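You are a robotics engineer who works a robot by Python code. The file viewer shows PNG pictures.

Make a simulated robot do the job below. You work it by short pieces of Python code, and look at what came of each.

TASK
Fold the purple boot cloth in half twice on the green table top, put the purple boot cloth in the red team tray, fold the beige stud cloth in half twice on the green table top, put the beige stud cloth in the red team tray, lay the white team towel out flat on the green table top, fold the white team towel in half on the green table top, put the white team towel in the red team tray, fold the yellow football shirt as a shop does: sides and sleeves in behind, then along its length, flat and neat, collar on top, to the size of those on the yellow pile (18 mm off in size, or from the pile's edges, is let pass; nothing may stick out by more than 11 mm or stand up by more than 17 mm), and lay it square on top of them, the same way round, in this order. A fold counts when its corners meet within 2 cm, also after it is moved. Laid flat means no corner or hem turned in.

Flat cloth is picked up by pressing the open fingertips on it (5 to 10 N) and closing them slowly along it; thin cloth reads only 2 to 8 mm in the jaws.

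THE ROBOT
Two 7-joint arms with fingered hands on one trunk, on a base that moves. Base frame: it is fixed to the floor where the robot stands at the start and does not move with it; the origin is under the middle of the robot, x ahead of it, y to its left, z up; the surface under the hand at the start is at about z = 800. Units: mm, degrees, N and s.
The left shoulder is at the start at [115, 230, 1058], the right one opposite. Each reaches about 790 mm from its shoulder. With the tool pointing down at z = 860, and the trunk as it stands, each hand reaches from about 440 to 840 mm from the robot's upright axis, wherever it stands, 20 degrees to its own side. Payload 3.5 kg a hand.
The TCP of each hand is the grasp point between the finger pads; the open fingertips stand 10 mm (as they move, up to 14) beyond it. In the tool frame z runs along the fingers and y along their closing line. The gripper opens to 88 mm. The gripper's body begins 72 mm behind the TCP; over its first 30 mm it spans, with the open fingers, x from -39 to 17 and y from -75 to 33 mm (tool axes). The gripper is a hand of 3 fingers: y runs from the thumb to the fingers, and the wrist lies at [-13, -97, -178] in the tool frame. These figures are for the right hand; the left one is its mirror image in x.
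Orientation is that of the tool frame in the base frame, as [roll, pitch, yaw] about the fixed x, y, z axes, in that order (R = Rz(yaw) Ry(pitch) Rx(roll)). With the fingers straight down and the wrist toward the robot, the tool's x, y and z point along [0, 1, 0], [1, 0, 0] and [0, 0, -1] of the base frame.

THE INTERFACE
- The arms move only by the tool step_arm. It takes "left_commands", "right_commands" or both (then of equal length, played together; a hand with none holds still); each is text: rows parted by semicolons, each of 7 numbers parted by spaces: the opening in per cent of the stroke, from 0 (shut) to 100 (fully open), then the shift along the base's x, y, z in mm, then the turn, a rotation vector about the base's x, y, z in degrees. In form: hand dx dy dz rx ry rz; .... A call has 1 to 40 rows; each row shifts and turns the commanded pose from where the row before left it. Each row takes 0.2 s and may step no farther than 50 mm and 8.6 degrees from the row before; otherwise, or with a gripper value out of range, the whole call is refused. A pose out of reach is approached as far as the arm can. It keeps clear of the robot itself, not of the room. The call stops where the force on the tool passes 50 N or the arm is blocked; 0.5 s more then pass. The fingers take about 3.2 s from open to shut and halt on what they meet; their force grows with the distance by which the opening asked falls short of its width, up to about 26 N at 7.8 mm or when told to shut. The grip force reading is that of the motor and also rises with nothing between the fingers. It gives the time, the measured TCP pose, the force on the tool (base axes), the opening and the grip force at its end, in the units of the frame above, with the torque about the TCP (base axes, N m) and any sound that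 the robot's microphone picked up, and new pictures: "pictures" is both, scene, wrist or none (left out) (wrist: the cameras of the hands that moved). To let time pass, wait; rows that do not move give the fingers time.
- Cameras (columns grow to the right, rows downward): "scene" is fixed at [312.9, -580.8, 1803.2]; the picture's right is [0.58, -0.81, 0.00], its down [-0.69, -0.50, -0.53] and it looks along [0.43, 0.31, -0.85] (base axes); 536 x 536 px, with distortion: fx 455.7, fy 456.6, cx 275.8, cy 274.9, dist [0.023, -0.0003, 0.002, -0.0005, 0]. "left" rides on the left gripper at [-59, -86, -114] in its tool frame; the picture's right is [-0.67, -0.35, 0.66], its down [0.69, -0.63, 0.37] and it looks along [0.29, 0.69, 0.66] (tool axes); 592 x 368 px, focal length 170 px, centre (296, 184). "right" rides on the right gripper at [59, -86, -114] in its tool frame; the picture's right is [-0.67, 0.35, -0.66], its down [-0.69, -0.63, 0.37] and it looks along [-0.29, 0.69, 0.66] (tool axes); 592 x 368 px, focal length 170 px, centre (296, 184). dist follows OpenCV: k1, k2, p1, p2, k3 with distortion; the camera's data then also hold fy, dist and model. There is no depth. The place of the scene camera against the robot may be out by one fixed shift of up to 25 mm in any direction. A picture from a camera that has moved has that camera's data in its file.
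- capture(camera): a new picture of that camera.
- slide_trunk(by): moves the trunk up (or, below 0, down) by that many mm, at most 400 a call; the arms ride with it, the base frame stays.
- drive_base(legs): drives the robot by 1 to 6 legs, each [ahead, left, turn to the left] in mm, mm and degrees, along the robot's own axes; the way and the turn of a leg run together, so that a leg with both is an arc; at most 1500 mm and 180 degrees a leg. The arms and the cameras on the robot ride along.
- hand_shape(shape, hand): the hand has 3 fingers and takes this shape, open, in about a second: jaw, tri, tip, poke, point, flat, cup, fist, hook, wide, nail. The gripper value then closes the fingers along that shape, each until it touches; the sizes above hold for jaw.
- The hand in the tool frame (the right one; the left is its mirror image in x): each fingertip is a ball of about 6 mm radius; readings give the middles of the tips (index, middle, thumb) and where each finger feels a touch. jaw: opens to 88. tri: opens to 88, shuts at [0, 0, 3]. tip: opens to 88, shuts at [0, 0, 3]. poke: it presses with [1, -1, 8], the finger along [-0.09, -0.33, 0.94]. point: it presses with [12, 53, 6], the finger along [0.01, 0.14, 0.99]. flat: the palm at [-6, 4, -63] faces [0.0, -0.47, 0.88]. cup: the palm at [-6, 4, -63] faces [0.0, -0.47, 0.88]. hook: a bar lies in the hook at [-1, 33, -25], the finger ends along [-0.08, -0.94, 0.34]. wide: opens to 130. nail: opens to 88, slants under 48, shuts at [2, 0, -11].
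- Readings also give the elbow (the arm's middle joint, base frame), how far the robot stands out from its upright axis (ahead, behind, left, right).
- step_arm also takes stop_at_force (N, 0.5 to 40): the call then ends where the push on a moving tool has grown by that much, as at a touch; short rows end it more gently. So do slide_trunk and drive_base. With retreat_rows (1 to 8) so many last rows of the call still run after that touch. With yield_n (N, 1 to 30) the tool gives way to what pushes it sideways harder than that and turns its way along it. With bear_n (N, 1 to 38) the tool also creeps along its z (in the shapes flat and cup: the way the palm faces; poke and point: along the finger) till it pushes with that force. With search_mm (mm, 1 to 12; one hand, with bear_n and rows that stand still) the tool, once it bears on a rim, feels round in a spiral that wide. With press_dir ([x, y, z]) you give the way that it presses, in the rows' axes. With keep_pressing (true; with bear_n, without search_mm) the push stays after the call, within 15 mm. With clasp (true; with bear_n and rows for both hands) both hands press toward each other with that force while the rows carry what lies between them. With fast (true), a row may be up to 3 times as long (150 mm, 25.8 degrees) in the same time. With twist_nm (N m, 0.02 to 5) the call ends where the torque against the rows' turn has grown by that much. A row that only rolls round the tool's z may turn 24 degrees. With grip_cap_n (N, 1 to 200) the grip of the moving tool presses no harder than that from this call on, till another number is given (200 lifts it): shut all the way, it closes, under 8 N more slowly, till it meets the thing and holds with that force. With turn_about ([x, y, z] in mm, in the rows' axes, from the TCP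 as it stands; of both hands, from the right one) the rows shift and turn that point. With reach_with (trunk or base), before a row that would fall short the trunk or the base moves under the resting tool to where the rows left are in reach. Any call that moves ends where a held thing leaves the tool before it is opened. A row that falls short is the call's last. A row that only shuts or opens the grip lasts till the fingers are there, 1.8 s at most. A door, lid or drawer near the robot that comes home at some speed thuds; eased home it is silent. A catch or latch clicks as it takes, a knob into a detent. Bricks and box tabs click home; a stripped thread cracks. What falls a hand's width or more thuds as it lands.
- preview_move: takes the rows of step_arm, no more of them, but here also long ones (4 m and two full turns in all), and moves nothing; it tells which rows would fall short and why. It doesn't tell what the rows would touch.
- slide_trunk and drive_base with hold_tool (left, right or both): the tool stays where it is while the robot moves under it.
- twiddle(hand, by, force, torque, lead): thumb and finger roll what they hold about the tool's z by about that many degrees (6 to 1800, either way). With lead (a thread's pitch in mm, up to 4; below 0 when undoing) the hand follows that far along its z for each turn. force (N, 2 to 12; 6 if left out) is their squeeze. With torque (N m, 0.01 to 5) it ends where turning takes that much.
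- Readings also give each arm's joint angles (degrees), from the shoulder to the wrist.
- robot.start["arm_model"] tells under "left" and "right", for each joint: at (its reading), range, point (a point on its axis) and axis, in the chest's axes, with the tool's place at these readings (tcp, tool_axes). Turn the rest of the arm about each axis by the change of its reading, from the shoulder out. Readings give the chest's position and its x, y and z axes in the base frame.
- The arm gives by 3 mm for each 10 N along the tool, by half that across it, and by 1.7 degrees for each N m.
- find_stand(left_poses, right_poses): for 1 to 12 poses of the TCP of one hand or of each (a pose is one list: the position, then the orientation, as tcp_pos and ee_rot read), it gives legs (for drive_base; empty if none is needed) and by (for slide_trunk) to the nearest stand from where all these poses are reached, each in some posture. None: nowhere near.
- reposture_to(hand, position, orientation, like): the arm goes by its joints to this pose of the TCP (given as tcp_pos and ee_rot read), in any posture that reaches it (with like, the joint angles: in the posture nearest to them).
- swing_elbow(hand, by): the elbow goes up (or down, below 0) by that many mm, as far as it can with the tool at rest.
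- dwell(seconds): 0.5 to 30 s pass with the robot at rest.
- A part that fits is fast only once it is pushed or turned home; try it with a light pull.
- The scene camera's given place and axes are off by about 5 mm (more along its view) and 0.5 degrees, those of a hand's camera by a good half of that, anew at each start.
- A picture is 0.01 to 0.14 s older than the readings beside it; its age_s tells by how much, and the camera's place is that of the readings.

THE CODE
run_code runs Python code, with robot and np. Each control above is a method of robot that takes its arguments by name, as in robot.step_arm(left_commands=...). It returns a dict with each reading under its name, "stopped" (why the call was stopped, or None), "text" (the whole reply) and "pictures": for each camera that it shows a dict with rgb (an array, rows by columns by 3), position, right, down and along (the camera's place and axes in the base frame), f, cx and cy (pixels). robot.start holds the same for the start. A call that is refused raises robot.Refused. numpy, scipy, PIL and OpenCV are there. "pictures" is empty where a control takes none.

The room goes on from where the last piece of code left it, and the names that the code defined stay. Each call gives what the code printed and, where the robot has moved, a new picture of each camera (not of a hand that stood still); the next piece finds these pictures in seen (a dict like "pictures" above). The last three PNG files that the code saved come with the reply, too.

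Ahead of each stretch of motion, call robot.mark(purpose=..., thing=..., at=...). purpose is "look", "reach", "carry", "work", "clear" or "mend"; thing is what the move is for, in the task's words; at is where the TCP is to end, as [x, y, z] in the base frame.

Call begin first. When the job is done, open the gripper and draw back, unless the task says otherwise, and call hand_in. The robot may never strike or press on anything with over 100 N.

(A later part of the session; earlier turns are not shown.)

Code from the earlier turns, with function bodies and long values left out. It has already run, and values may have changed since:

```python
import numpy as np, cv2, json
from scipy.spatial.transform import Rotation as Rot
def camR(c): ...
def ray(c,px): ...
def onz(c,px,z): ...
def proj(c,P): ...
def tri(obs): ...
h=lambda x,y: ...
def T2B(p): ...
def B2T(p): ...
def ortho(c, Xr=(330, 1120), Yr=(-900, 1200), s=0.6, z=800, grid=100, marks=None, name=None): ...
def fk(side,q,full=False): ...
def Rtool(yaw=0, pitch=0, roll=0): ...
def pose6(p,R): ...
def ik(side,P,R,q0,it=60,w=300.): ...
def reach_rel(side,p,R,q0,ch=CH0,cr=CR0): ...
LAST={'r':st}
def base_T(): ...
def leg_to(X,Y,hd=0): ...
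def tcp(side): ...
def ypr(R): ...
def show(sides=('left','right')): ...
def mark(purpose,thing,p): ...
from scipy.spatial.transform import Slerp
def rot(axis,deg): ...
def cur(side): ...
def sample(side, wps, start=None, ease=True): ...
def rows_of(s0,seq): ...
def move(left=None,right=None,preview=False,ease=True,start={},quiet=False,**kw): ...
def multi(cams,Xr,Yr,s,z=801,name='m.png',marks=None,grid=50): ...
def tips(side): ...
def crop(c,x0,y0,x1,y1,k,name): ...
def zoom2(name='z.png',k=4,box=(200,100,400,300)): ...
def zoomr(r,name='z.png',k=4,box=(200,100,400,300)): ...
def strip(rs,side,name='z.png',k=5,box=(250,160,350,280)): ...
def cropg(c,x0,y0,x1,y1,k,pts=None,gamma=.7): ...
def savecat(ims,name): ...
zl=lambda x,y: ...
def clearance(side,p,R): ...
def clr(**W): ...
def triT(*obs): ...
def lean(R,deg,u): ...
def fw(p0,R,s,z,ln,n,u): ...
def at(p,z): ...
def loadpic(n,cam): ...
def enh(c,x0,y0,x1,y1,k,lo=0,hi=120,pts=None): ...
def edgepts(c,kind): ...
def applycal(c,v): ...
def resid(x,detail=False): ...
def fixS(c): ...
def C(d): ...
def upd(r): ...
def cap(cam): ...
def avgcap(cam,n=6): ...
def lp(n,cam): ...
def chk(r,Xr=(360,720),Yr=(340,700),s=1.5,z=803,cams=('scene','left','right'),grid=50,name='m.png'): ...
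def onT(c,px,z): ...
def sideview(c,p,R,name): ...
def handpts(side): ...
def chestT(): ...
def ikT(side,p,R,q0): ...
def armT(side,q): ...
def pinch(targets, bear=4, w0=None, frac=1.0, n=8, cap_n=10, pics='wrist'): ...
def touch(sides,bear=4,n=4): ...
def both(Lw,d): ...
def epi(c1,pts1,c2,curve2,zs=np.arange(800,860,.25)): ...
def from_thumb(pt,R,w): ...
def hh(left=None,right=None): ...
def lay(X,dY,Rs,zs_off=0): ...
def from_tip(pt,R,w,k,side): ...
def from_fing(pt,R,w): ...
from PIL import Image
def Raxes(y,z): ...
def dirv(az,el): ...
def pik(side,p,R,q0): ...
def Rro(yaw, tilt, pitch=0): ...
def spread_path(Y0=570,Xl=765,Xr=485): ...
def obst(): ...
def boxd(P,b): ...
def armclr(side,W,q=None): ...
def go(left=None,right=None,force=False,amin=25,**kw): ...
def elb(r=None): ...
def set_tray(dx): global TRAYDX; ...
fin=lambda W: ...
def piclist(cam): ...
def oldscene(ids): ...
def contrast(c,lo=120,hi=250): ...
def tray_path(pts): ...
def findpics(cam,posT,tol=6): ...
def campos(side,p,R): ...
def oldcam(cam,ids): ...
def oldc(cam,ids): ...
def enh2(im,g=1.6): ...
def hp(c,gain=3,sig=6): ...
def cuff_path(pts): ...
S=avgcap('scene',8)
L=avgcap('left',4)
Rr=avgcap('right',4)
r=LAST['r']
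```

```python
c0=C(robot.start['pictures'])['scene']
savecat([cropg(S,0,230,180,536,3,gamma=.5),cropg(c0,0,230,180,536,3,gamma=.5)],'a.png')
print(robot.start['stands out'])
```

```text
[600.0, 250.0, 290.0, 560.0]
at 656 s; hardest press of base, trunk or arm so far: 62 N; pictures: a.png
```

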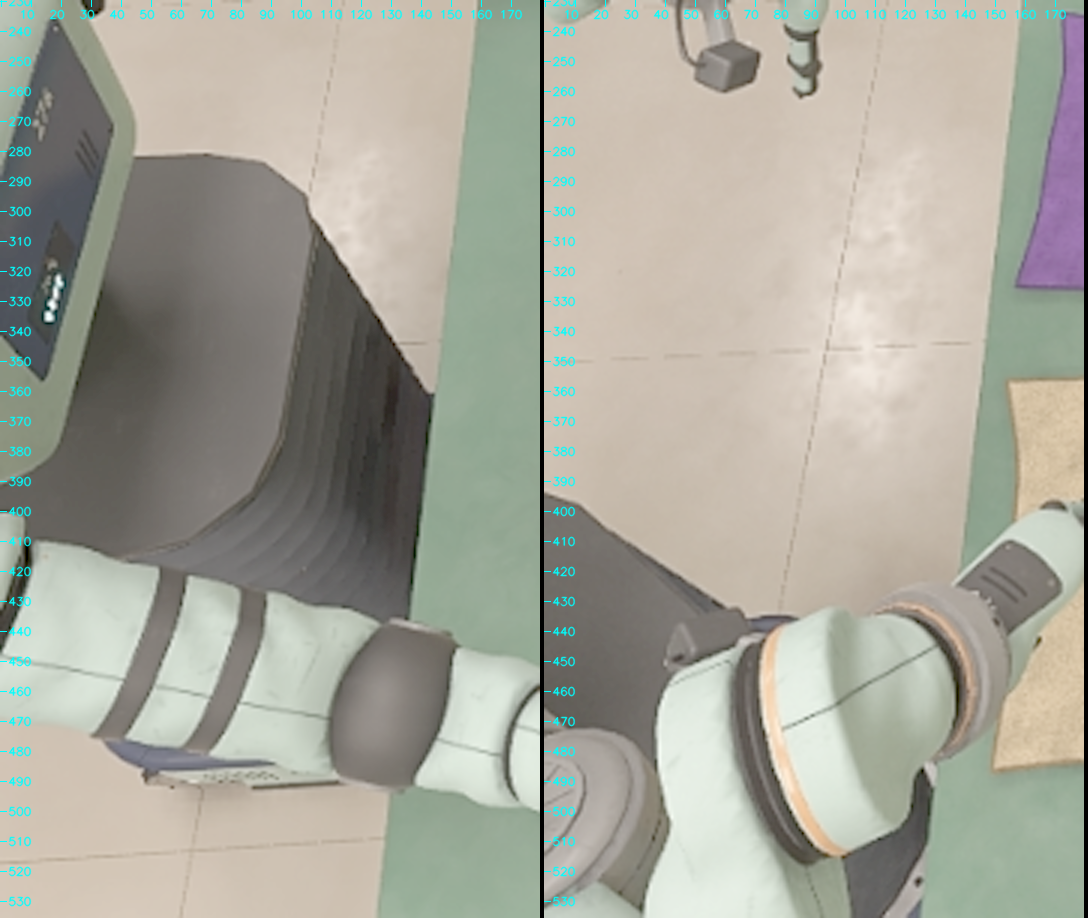

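```python
for z in (700,780,860):
    print(z,[ (onT(S,p,z)[:2]-np.array([87.5,303.3])).round().tolist() for p in [(45,282),(68,281),(88,284),(101,295),(103,303),(93,375),(84,394),(63,410),(40,417)]])
def chest_at(X,Y,hd,dz=0):
    x0,y0,h0=base_T(); ch,cr=chestT()
    Rz=Rot.from_euler('z',hd-h0,degrees=True).as_matrix()
    return Rz@(ch-np.array([x0,y0,0]))+np.array([X,Y,dz]),Rz@cr
def iktest(side,stand,poses,q0=None,verbose=True,nsub=6):
    ch,cr=chest_at(*stand); q=np.array(LAST['r'][side+'_joint angles'],float) if q0 is None else np.array(q0,float)
    P0,R0=fk(side,q,True)[:2]; out=[]
    for p,R in poses:
        P1,R1=cr.T@(np.array(p,float)-ch),cr.T@R
        sl=Slerp([0,1],Rot.from_matrix([R0,R1]))
        for t in np.linspace(0,1,nsub+1)[1:]:
            q,e=ik(side,P0+(P1-P0)*t,sl(t).as_matrix(),q)
        P0,R0=P1,R1
        J=ch+fk(side,q,True)[2]@cr.T
        Pp=np.vstack([np.linspace(J[2],J[3],5),np.linspace(J[3],J[5],8)])
        c=min((round(boxd(Pp,b).min()-48),b[3]) for b in obst())
        if verbose: print(' ',side,np.round(p),ypr(R),'err',round(e,1),'q',np.round(q).astype(int).tolist(),'elb',J[3].round(),'wr',J[5].round(),c)
        out.append((e,q.copy(),c))
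    return out
for st in [(30,380,-30),(40,400,-35),(30,420,-40)]:
    print(st)
    iktest('left',st,[((832,335,812),Rtool(-90,0,0)),((832,335,812),Rtool(-90,0,15)),((832,335,812),Rtool(-90,0,-15)),((832,335,812),Rtool(-60,10,0))])
    iktest('right',st,[((515,307,812),Rtool(15,5)),((415,307,825),Rtool(20,5)),((350,307,825),Rtool(30,5))])
```

```text
Traceback (most recent call last):
  File "code276", line 3, in <module>
    print(z,[ (onT(S,p,z)[:2]-np.array([87.5,303.3])).round().tolist() for p in [(45,282),(68,281),(88,284),(101,295),(103,303),(93,375),(84,394),(63,410),(40,417)]])
               ~~~~~~~~~~~~~~^~~~~~~~~~~~~~~~~~~~~~~
ValueError: operands could not be broadcast together with shapes (1,3) (2,)
at 656 s; hardest press of base, trunk or arm so far: 62 N; pictures: none, as the robot has not moved
```

```python
for z in (700,780,860):
    print(z,[ (onT(S,p,z)[0,:2]-np.array([87.5,303.3])).round().tolist() for p in [(45,282),(68,281),(88,284),(101,295),(103,303),(93,375),(84,394),(63,410),(40,417)]])
def chest_at(X,Y,hd,dz=0):
    x0,y0,h0=base_T(); ch,cr=chestT()
    Rz=Rot.from_euler('z',hd-h0,degrees=True).as_matrix()
    return Rz@(ch-np.array([x0,y0,0]))+np.array([X,Y,dz]),Rz@cr
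def iktest(side,stand,poses,q0=None,verbose=True,nsub=6):
    ch,cr=chest_at(*stand); q=np.array(LAST['r'][side+'_joint angles'],float) if q0 is None else np.array(q0,float)
    P0,R0=fk(side,q,True)[:2]; out=[]
    for p,R in poses:
        P1,R1=cr.T@(np.array(p,float)-ch),cr.T@R
        sl=Slerp([0,1],Rot.from_matrix([R0,R1]))
        for t in np.linspace(0,1,nsub+1)[1:]:
            q,e=ik(side,P0+(P1-P0)*t,sl(t).as_matrix(),q)
        P0,R0=P1,R1
        J=ch+fk(side,q,True)[2]@cr.T
        Pp=np.vstack([np.linspace(J[2],J[3],5),np.linspace(J[3],J[5],8)])
        c=min((round(boxd(Pp,b).min()-48),b[3]) for b in obst())
        if verbose: print(' ',side,np.round(p),ypr(R),'err',round(e,1),'q',np.round(q).astype(int).tolist(),'elb',J[3].round(),'wr',J[5].round(),c)
        out.append((e,q.copy(),c))
    return out
for st in [(30,380,-30),(40,400,-35),(30,420,-40)]:
    print(st)
    iktest('left',st,[((832,335,812),Rtool(-90,0,0)),((832,335,812),Rtool(-90,0,15)),((832,335,812),Rtool(-90,0,-15)),((832,335,812),Rtool(-60,10,0))])
    iktest('right',st,[((515,307,812),Rtool(15,5)),((415,307,825),Rtool(20,5)),((350,307,825),Rtool(30,5))])
```

```text
700 [[-50.0, 269.0], [14.0, 269.0], [72.0, 256.0], [114.0, 218.0], [123.0, 192.0], [129.0, -13.0], [115.0, -61.0], [71.0, -97.0], [20.0, -111.0]]
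780 [[-6.0, 219.0], [54.0, 219.0], [108.0, 207.0], [146.0, 172.0], [155.0, 148.0], [160.0, -43.0], [147.0, -87.0], [107.0, -121.0], [59.0, -134.0]]
860 [[39.0, 170.0], [94.0, 169.0], [143.0, 158.0], [179.0, 126.0], [187.0, 104.0], [192.0, -72.0], [180.0, -113.0], [143.0, -144.0], [98.0, -156.0]]
(30, 380, -30)
  left [832 335 812] [-90.  -0.   0.] err 55.9 q [67, 26, 38, 30, 53, -99, -53] elb [ 495.  491. 1019.] wr [779. 453. 999.] (149, 'table')
  left [832 335 812] [-90.  -0.  15.] err 19.6 q [73, 26, 49, 18, 36, -80, -74] elb [ 503.  484. 1046.] wr [781. 436. 989.] (139, 'table')
  left [832 335 812] [-90.  -0. -15.] err 100.4 q [68, 25, 48, 30, 51, -113, -41] elb [ 495.  494. 1019.] wr [781. 474. 993.] (144, 'table')
  left [832 335 812] [-60.  10.   0.] err 0.9 q [72, 27, 52, 16, 36, -68, -52] elb [ 503.  493. 1041.] wr [779. 451. 971.] (121, 'table')
  right [515 307 812] [15.  5.  0.] err 0.4 q [36, -20, -29, 84, 23, -87, 25] elb [148. 196. 885.] wr [410. 266. 981.] (108, 'table')
  right [415 307 825] [20.  5.  0.] err 0.2 q [18, -17, -38, 110, 29, -102, 23] elb [ 71. 210. 849.] wr [314. 257. 994.] (146, 'table')
  right [350 307 825] [30.  5.  0.] err 0.2 q [10, -11, -41, 122, 39, -109, 18] elb [ 23. 201. 834.] wr [259. 240. 994.] (174, 'table')
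(40, 400, -35)
  left [832 335 812] [-90.  -0.   0.] err 40.1 q [75, 37, 23, 5, 64, -86, -63] elb [ 537.  494. 1080.] wr [807. 443. 997.] (147, 'table')
  left [832 335 812] [-90.  -0.  15.] err 0.6 q [68, 27, 48, 25, 41, -85, -70] elb [ 518.  479. 1027.] wr [799. 432. 987.] (138, 'table')
  left [832 335 812] [-90.  -0. -15.] err 80.4 q [66, 28, 51, 30, 52, -114, -40] elb [ 517.  492. 1017.] wr [802. 468. 991.] (141, 'table')
  left [832 335 812] [-60.  10.   0.] err 0.1 q [63, 20, 56, 42, 39, -83, -42] elb [493. 467. 983.] wr [780. 451. 970.] (121, 'table')
  right [515 307 812] [15.  5.  0.] err 0.5 q [37, -20, -32, 83, 27, -87, 23] elb [145. 206. 887.] wr [410. 266. 981.] (109, 'table')
  right [415 307 825] [20.  5.  0.] err 0.2 q [19, -16, -39, 109, 33, -102, 22] elb [ 69. 220. 848.] wr [314. 257. 994.] (146, 'table')
  right [350 307 825] [30.  5.  0.] err 0.2 q [12, -10, -42, 122, 44, -110, 17] elb [ 22. 213. 834.] wr [259. 240. 994.] (174, 'table')
(30, 420, -40)
  left [832 335 812] [-90.  -0.   0.] err 33.2 q [61, 36, 27, 30, 70, -97, -49] elb [ 521.  503. 1016.] wr [802. 443. 997.] (147, 'table')
  left [832 335 812] [-90.  -0.  15.] err 0.5 q [65, 31, 48, 28, 44, -86, -68] elb [ 517.  480. 1019.] wr [799. 432. 987.] (138, 'table')
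  left [832 335 812] [-90.  -0. -15.] err 79.0 q [64, 32, 52, 30, 53, -114, -39] elb [ 519.  494. 1016.] wr [804. 468. 990.] (140, 'table')
  left [832 335 812] [-60.  10.   0.] err 0.2 q [60, 23, 57, 44, 40, -83, -41] elb [493. 469. 979.] wr [780. 451. 970.] (121, 'table')
  right [515 307 812] [15.  5.  0.] err 0.8 q [44, -20, -33, 75, 31, -82, 21] elb [139. 208. 903.] wr [409. 266. 981.] (114, 'table')
  right [415 307 825] [20.  5.  0.] err 0.2 q [26, -15, -39, 104, 38, -100, 21] elb [ 65. 219. 856.] wr [314. 257. 994.] (147, 'table')
  right [350 307 825] [30.  5.  0.] err 0.2 q [18, -9, -41, 117, 49, -108, 17] elb [ 20. 212. 838.] wr [259. 240. 994.] (174, 'table')
at 656 s; hardest press of base, trunk or arm so far: 62 N; pictures: none, as the robot has not moved
```

```python
mark('reach','yellow football shirt',(836,335,812))
print(leg_to(40,400,-35))
r=robot.drive_base(legs=[leg_to(40,400,-35)]); upd(r); show(); elb(r)
print([l for l in r['text'].split('\n') if not any(l.startswith(k) for k in ('clock','left_','right_','trunk travel','chest'))])
PILE_R2=avgcap('right',6); L=avgcap('left',4); S=avgcap('scene',8)
Image.fromarray(np.concatenate([cv2.resize(L['rgb'],None,fx=1.8,fy=1.8),cv2.resize(PILE_R2['rgb'],None,fx=1.8,fy=1.8)],0)).save('a.png')
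```

```text
[-75.7, 79.1, -34.8]
t 658.3 stopped None base [ 42.8 403.6 -34.2] chest z 1131.4
  left [755.8 229.  911.8] ypr [-74.3  18.1  -0.3] w 32.8 gf 0.2 F [0.1 2.9 2. ] q [54, 39, -10, 66, 92, -71, -16]
  right [ 462.8 -197.   911.9] ypr [ 3.6 17.9 -0.2] w 33.1 gf 0.3 F [-0.6 -0.6  1.5] q [57, 14, 30, 68, 65, -97, -20]
   elbows [[505.0, 550.0, 989.0], [148.0, -4.0, 954.0]]
['robot x, y, heading: [342.5, 217.8, -85.7]', 'stands out: [730.0, 260.0, 460.0, 410.0]', 'hardest press of base, trunk or arm so far: 62 N', 'stops so far: 1']
at 658 s; hardest press of base, trunk or arm so far: 62 N; pictures: scene, right, left, a.png
```

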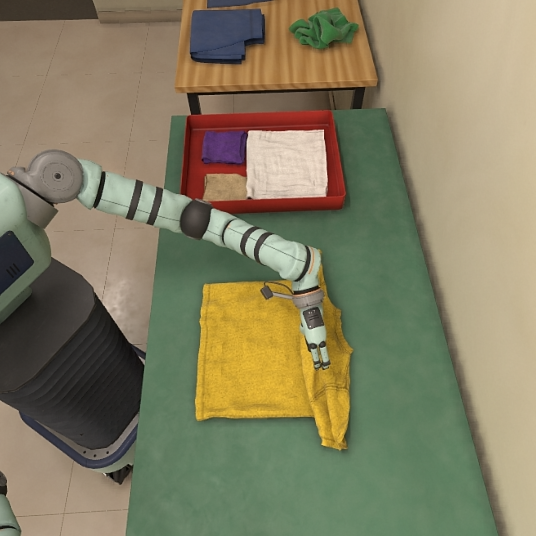

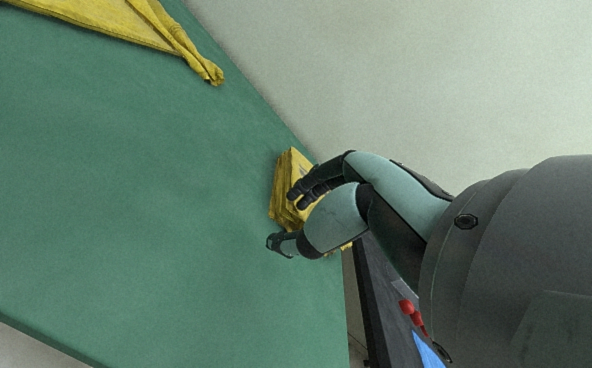

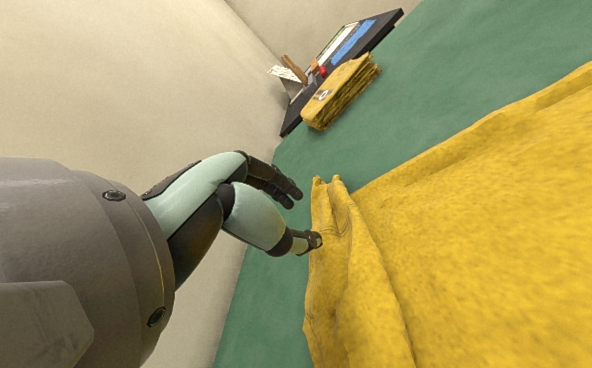

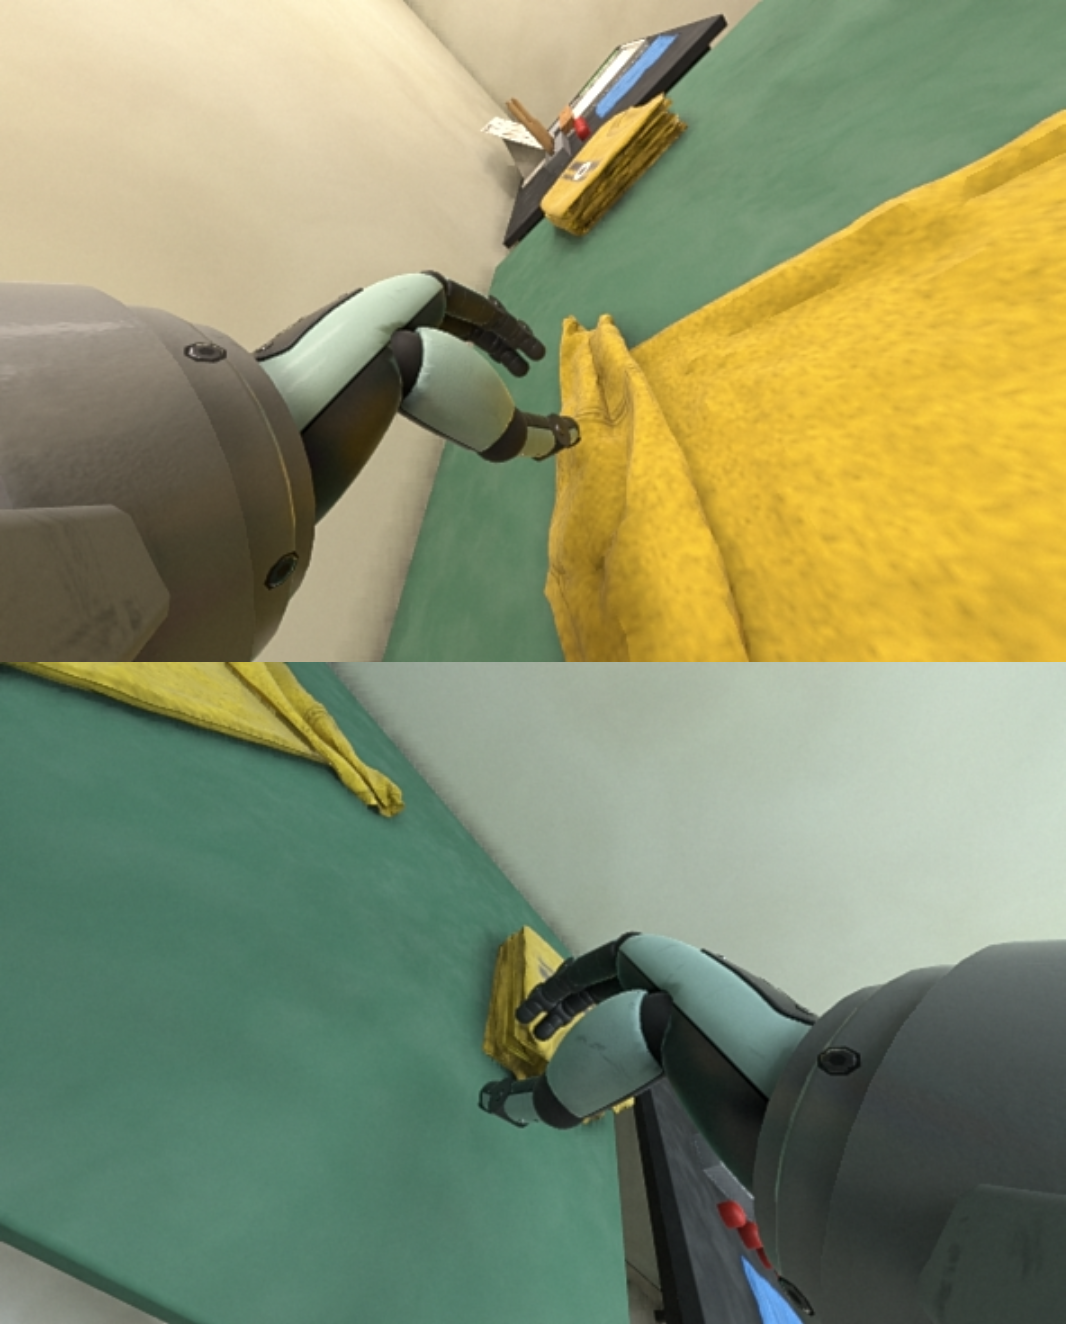

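```python
PILE_L2=L
RL=Rtool(-84,-1,13); RR_=Rtool(12,5)
pL=np.array([835,335,824.])
pR=from_fing((538,310,809.5),RR_,42)
print(pR)
WL=[(5,[815,310,880],Rtool(-80,6,8),88),(4,pL,RL,88),(2,None,None,88)]
WR=[(8,[490,120,895],Rtool(8,12),42),(5,pR+[0,-12,40],RR_,42),(3,at(pR,819),RR_,42)]
hh(WL,WR)
r=go(left=WL,right=WR,pictures='wrist')
print(tips('left').round(1),tips('right').round(1))
```

```text
[511.12538133 304.28762346 810.30847126]
hand-hand (198.7, 13)
left forearm clr (145, 'table', 0) elbow [ 526.  516. 1037.] ikerr 1.0
right forearm clr (114, 'table', 15) elbow [144. 204. 885.] ikerr 0.8
left clearance (37.2, 'table5')
right clearance (35.9, 'table5')
left 11 rows, max step [28.  3.]
right 16 rows, max step [52.8  1.6]
Traceback (most recent call last):
  File "code279", line 10, in <module>
    r=go(left=WL,right=WR,pictures='wrist')
  File "code196", line 25, in go
    r=_go0(left=left,right=right,force=force,**kw); elb(r); return r
  File "code27", line 25, in go
    return move(left=left,right=right,**kw)
  File "code7", line 45, in move
    r=upd(robot.step_arm(**args,**kw))
          ~~~~~~~~~~~~~~^^^^^^^^^^^^^
Refused: row 5 steps farther than a row can; nothing moved
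at 658 s; hardest press of base, trunk or arm so far: 62 N; pictures: scene
```

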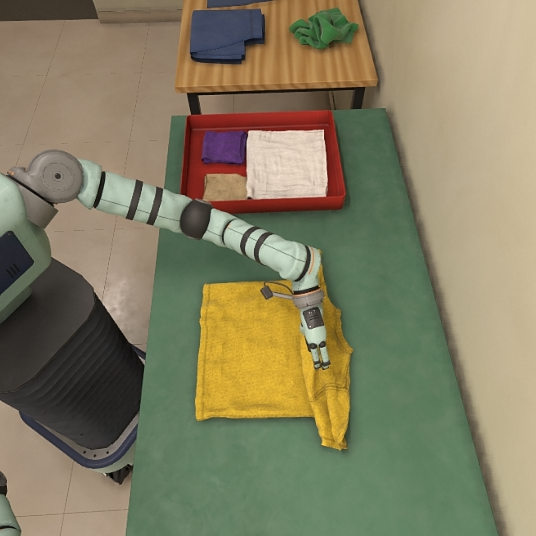

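```python
WL=[(7,[815,310,880],Rtool(-80,6,8),88),(6,pL,RL,88),(4,None,None,88)]
WR=[(9,[490,120,895],Rtool(8,12),42),(5,pR+[0,-12,40],RR_,42),(3,at(pR,819),RR_,42)]
r=go(left=WL,right=WR,pictures='wrist')
print(tips('left').round(1),tips('right').round(1))
L=avgcap('left',4); Rr=avgcap('right',4)
Image.fromarray(np.concatenate([cv2.resize(L['rgb'],None,fx=1.8,fy=1.8),cv2.resize(Rr['rgb'],None,fx=1.8,fy=1.8)],0)).save('a.png')
```

```text
left forearm clr (143, 'table', 0) elbow [ 526.  515. 1037.] ikerr 1.0
right forearm clr (114, 'table', 16) elbow [144. 204. 885.] ikerr 0.8
left clearance (37.2, 'table5')
right clearance (35.9, 'table5')
left 17 rows, max step [20.2  2.2]
right 17 rows, max step [46.8  1.6]
t 662.7 stopped None base [ 42.8 403.6 -34.2] chest z 1131.6
  left [834.9 334.  823.5] ypr [-84.1  -1.2  13.1] w 79.6 gf 0.0 F [ 0.4 -0.3  0.5] q [65, 39, -13, 29, 89, -73, -53]
  right [511.2 304.6 819.7] ypr [12.1  5.  -0. ] w 39.8 gf 0.0 F [ 0.7 -0.4  0.9] q [62, 4, -60, 88, 46, -80, 61]
  >> ["left joints allow a turn about the tool's z of: [0.0, -130.0]", "right joints allow a turn about the tool's z of: [40.0, -100.0]", 'hardest press of base, trunk or arm so far: 62 N', 'stops so far: 1']
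   elbows [[524.0, 519.0, 1036.0], [194.0, 75.0, 949.0]]
[[835.4 284.7 819.4]
 [849.  285.  821.9]
 [830.7 383.5 824.1]] [[536.3 314.6 819.3]
 [540.3 301.  819. ]
 [483.9 299.2 815. ]]
at 665 s; hardest press of base, trunk or arm so far: 62 N; pictures: scene, right, left, a.png
```

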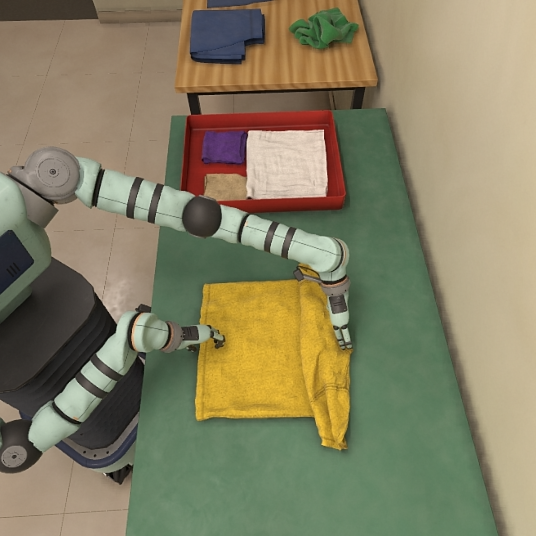

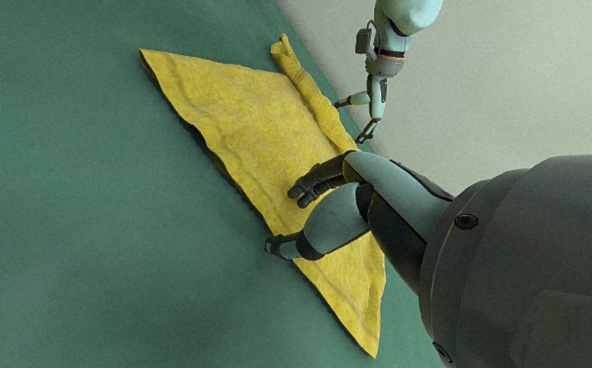

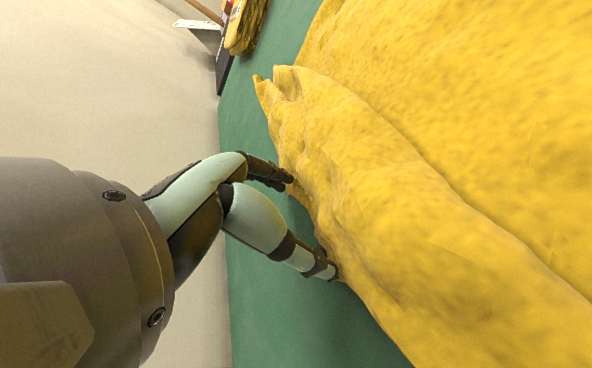

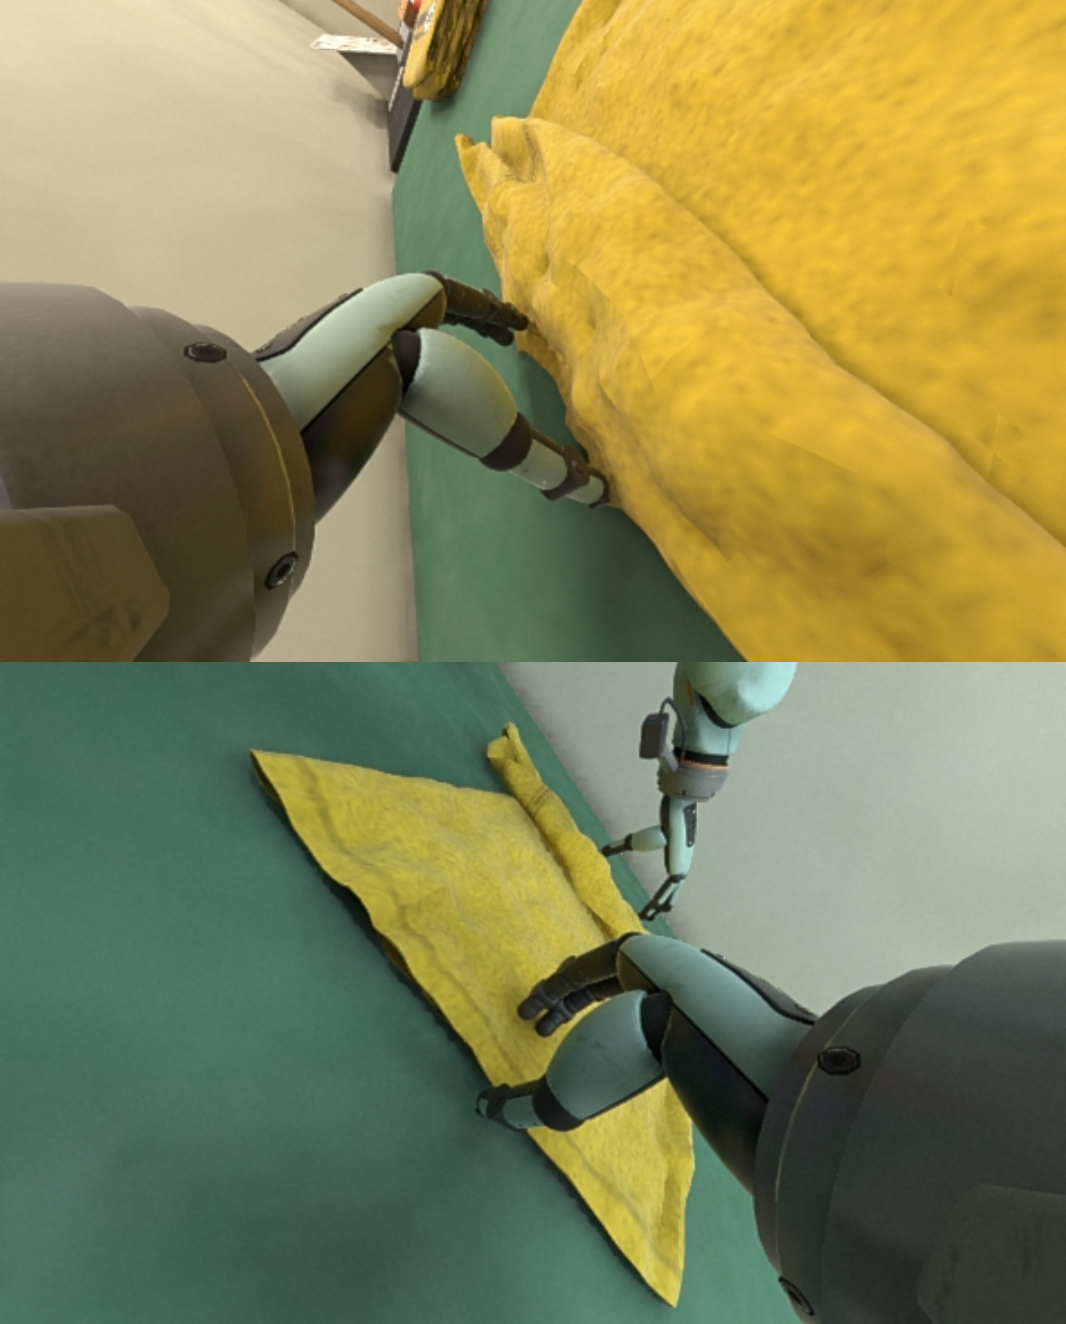

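```python
mark('work','yellow football shirt',(835,335,811))
RL=Rtool(-84,1.5,12)
r=move(left=[(3,[834,334,814.5],RL,None),(3,None,None,None)],right=[(3,at(pR,813),RR_,None),(3,None,None,None)],bear_n=5)
print(tips('left').round(1),tips('right').round(1),r['left_touch'],r['right_touch'])
```

```text
left 6 rows, max step [4.4 1. ]
right 6 rows, max step [3.2 0. ]
t 667.7 stopped None base [ 42.8 403.6 -34.2] chest z 1131.8
  left [835.6 334.  811. ] ypr [-84.2   1.4  12. ] w 80.0 gf 0.1 F [-1.1 -1.3  4.6] q [69, 37, -10, 16, 91, -71, -63]
  right [510.8 303.9 812.3] ypr [12.1  4.9  0. ] w 41.0 gf 0.1 F [ 0.2 -0.2  5.3] q [61, 4, -61, 87, 46, -79, 60]
  >> ["left joints allow a turn about the tool's z of: [0.0, -130.0]", "right joints allow a turn about the tool's z of: [40.0, -100.0]", 'hardest press of base, trunk or arm so far: 62 N', 'stops so far: 1']
Traceback (most recent call last):
  File "code281", line 5, in <module>
    print(tips('left').round(1),tips('right').round(1),r['left_touch'],r['right_touch'])
                                                       ~^^^^^^^^^^^^^^
KeyError: 'left_touch'
at 668 s; hardest press of base, trunk or arm so far: 62 N; pictures: scene, right, left
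```

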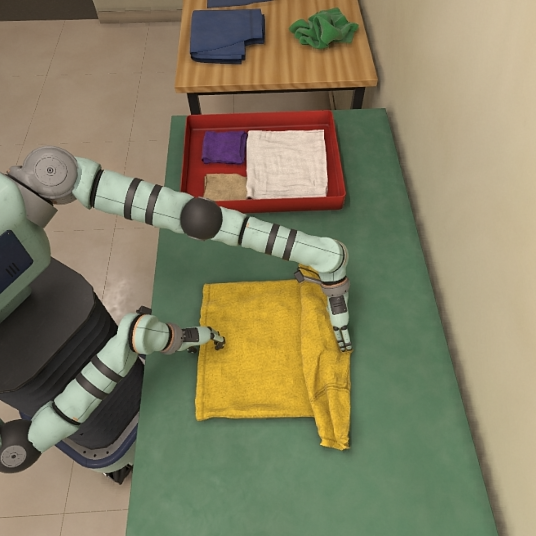

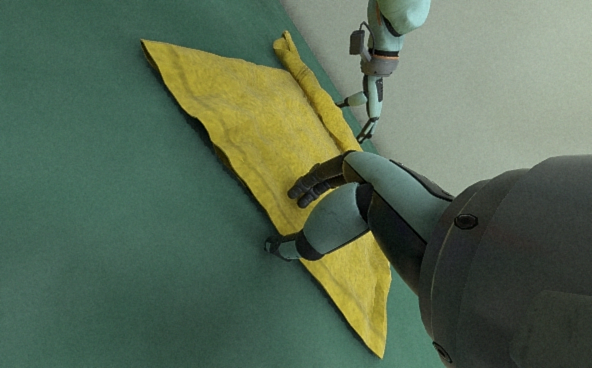

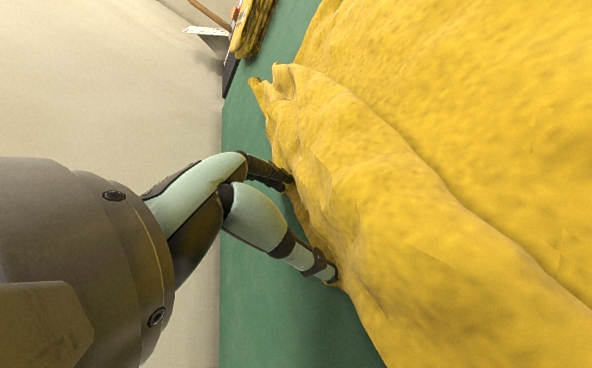

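```python
mark('reach','yellow football shirt',(529,308,812))
r=pinch({'right':+1},bear=4,cap_n=12)
show(); print(tips('left').round(1),tips('right').round(1))
L=avgcap('left',3); Rr=avgcap('right',3)
savecat([cropg(Rr,180,120,400,330,4),cropg(L,230,120,400,330,4)],'a.png')
```

```text
right 11 rows, max step [2.4 0. ]
t 671.0 stopped None base [ 42.8 403.6 -34.2] chest z 1131.7
  right [529.7 307.8 810.1] ypr [12.1  5.1  0. ] w 5.1 gf 11.6 F [-1.  -0.5  4.1] q [63, 2, -60, 81, 45, -75, 58]
  >> ["right joints allow a turn about the tool's z of: [40.0, -80.0]", 'hardest press of base, trunk or arm so far: 62 N', 'stops so far: 1']
right [[4.9, 5.8, 2.7], [-9.7, 6.3, 1.7], [0.7, -2.5, -0.2]]
t 671.0 stopped None base [ 42.8 403.6 -34.2] chest z 1131.7
  left [835.9 334.3 811.1] ypr [-84.2   1.3  12.1] w 74.9 gf 0.0 F [0.2 0.6 4.8] q [69, 37, -10, 16, 91, -71, -64]
  right [529.7 307.8 810.1] ypr [12.1  5.1  0. ] w 5.1 gf 11.6 F [-1.  -0.5  4.1] q [63, 2, -60, 81, 45, -75, 58]
[[836.4 284.9 809.2]
 [850.  285.3 811.5]
 [830.7 380.  809.4]] [[534.5 313.9 807.9]
 [538.  299.7 809. ]
 [527.1 308.  810.1]]
at 673 s; hardest press of base, trunk or arm so far: 62 N; pictures: scene, right, left, a.png
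```

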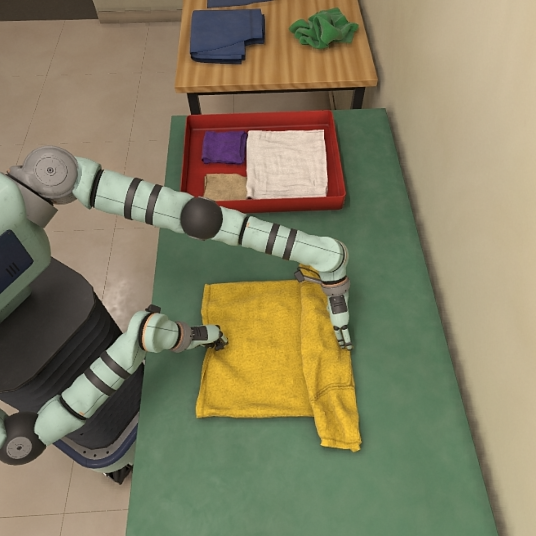

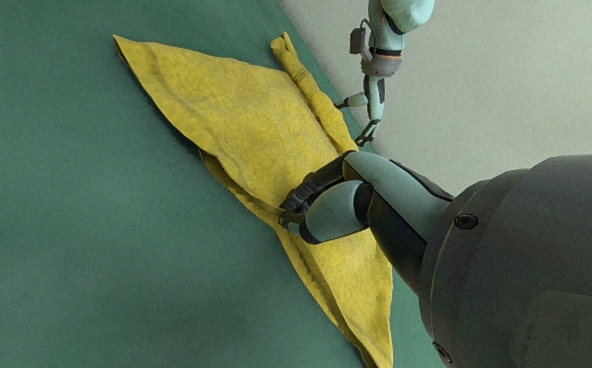

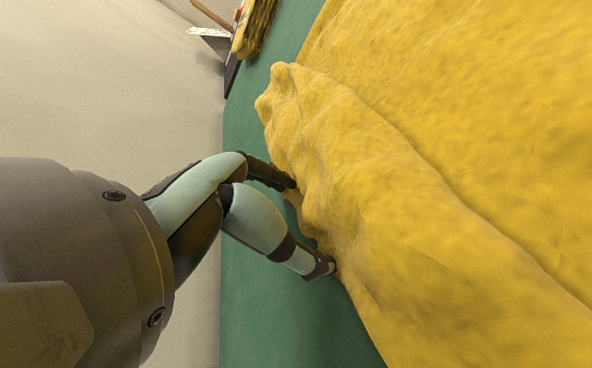

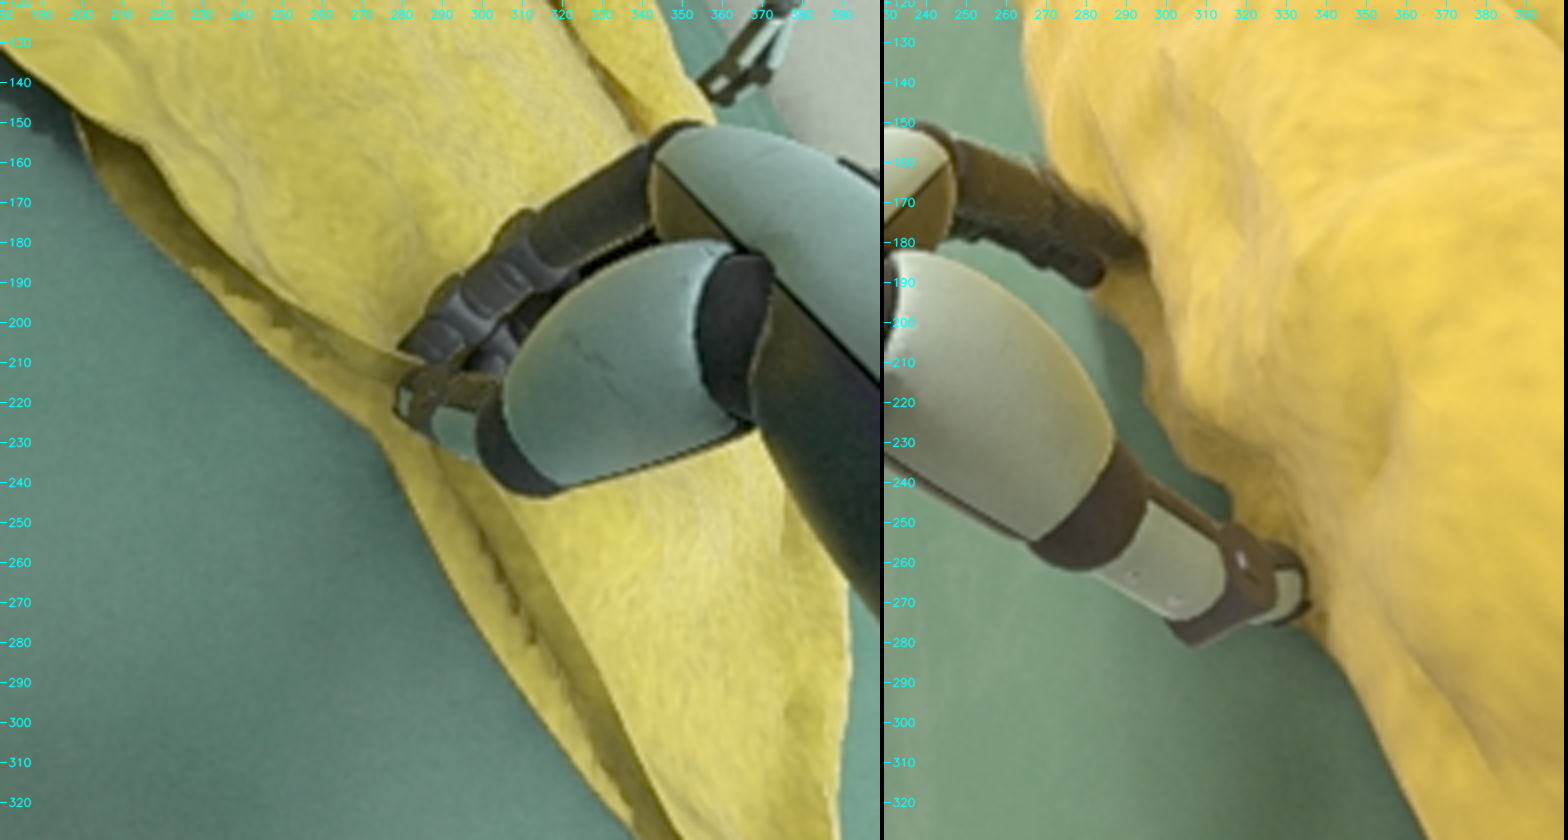

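```python
mark('work','yellow football shirt',(440,315,820))
p,R=tcp('right')
r=go(right=[(2,p+[-10,1,6],None,0),(4,p+[-48,4,10],None,0)],pictures='both')
S=avgcap('scene',6); L=avgcap('left',3); Rr=avgcap('right',3)
multi([S],(340,920),(0,640),1.5,z=806,name='a.png')
```

```text
right forearm clr (124, 'table', 0) elbow [180.  71. 936.] ikerr 0.2
right clearance (29.6, 'table5')
right 6 rows, max step [12.8  0. ]
t 675.5 stopped None base [ 42.8 403.6 -34.2] chest z 1131.7
  right [481.4 311.6 819. ] ypr [12.1  5.1  0. ] w 3.5 gf 12.1 F [ 0.6 -0.6  1. ] q [58, 6, -61, 95, 45, -85, 64]
  >> ["right joints allow a turn about the tool's z of: [40.0, -110.0]", 'hardest press of base, trunk or arm so far: 62 N', 'stops so far: 1']
   elbows [[526.0, 500.0, 1051.0], [178.0, 72.0, 934.0]]
at 679 s; hardest press of base, trunk or arm so far: 62 N; pictures: scene, right, a.png
```

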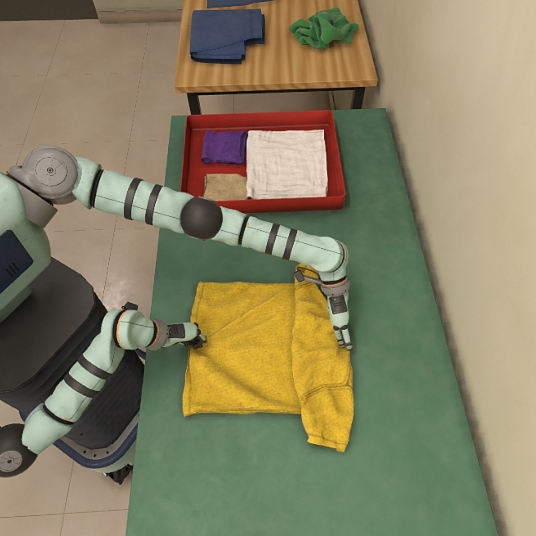

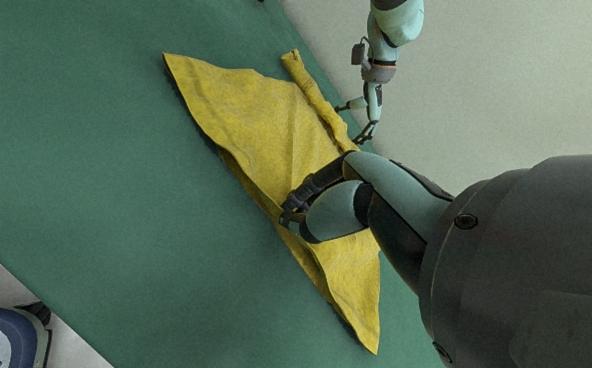

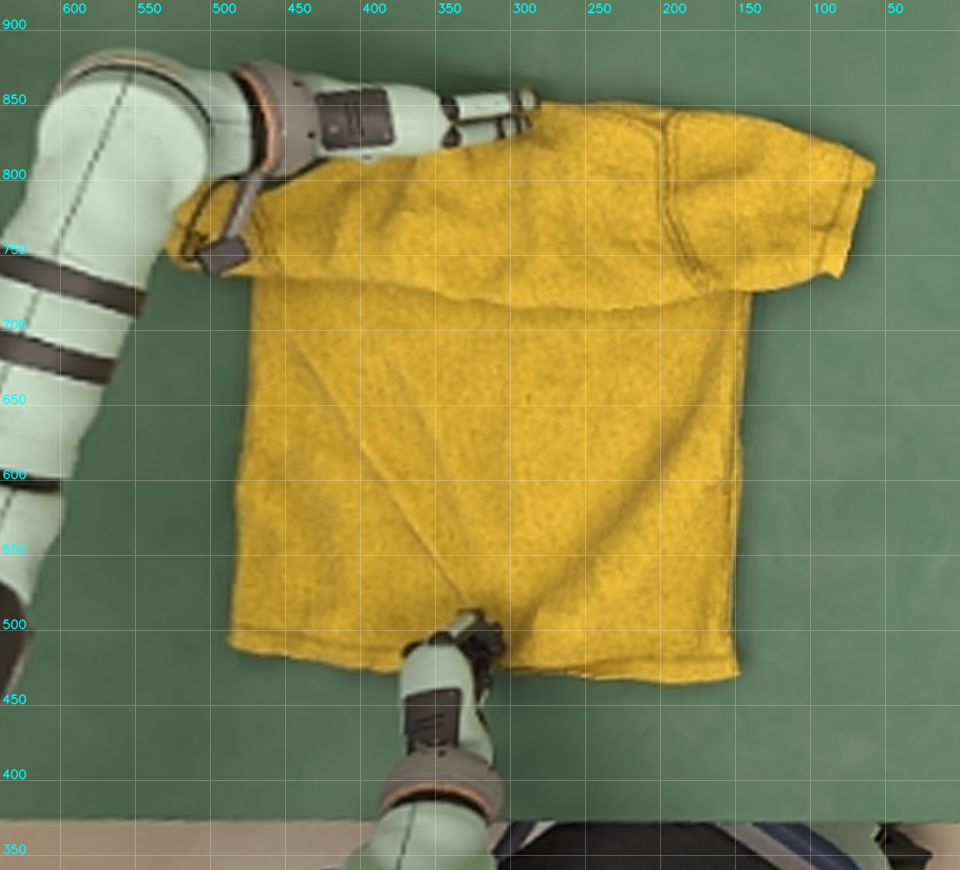

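```python
p,R=tcp('right')
r=go(right=[(6,p+[-55,0,0],None,0)],pictures='both')
show()
S=avgcap('scene',6); L=avgcap('left',3); Rr=avgcap('right',3)
multi([S],(340,920),(0,640),1.5,z=806,name='a.png')
Image.fromarray(np.concatenate([cv2.resize(L['rgb'],None,fx=1.6,fy=1.6),cv2.resize(Rr['rgb'],None,fx=1.6,fy=1.6)],0)).save('b2.png')
```

```text
right forearm clr (131, 'table', 0) elbow [148.  58. 913.] ikerr 0.2
right clearance (35.9, 'table5')
right 6 rows, max step [13.2  0. ]
t 683.4 stopped None base [ 42.8 403.7 -34.2] chest z 1131.7
  right [426.4 312.  818.6] ypr [12.1  5.1  0. ] w 3.5 gf 12.0 F [ 1.2 -0.6  0.6] q [52, 9, -63, 108, 44, -94, 70]
  >> ["right joints allow a turn about the tool's z of: [40.0, -160.0]", 'hardest press of base, trunk or arm so far: 62 N', 'stops so far: 1']
   elbows [[525.0, 501.0, 1050.0], [146.0, 59.0, 911.0]]
t 683.4 stopped None base [ 42.8 403.7 -34.2] chest z 1131.7
  left [836.  333.6 812. ] ypr [-84.2   1.9  12. ] w 73.3 gf 0.0 F [0.1 0.1 6.9] q [69, 37, -10, 16, 92, -70, -64]
  right [426.4 312.  818.6] ypr [12.1  5.1  0. ] w 3.5 gf 12.0 F [ 1.2 -0.6  0.6] q [52, 9, -63, 108, 44, -94, 70]
at 687 s; hardest press of base, trunk or arm so far: 62 N; pictures: scene, right, a.png, b2.png
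```

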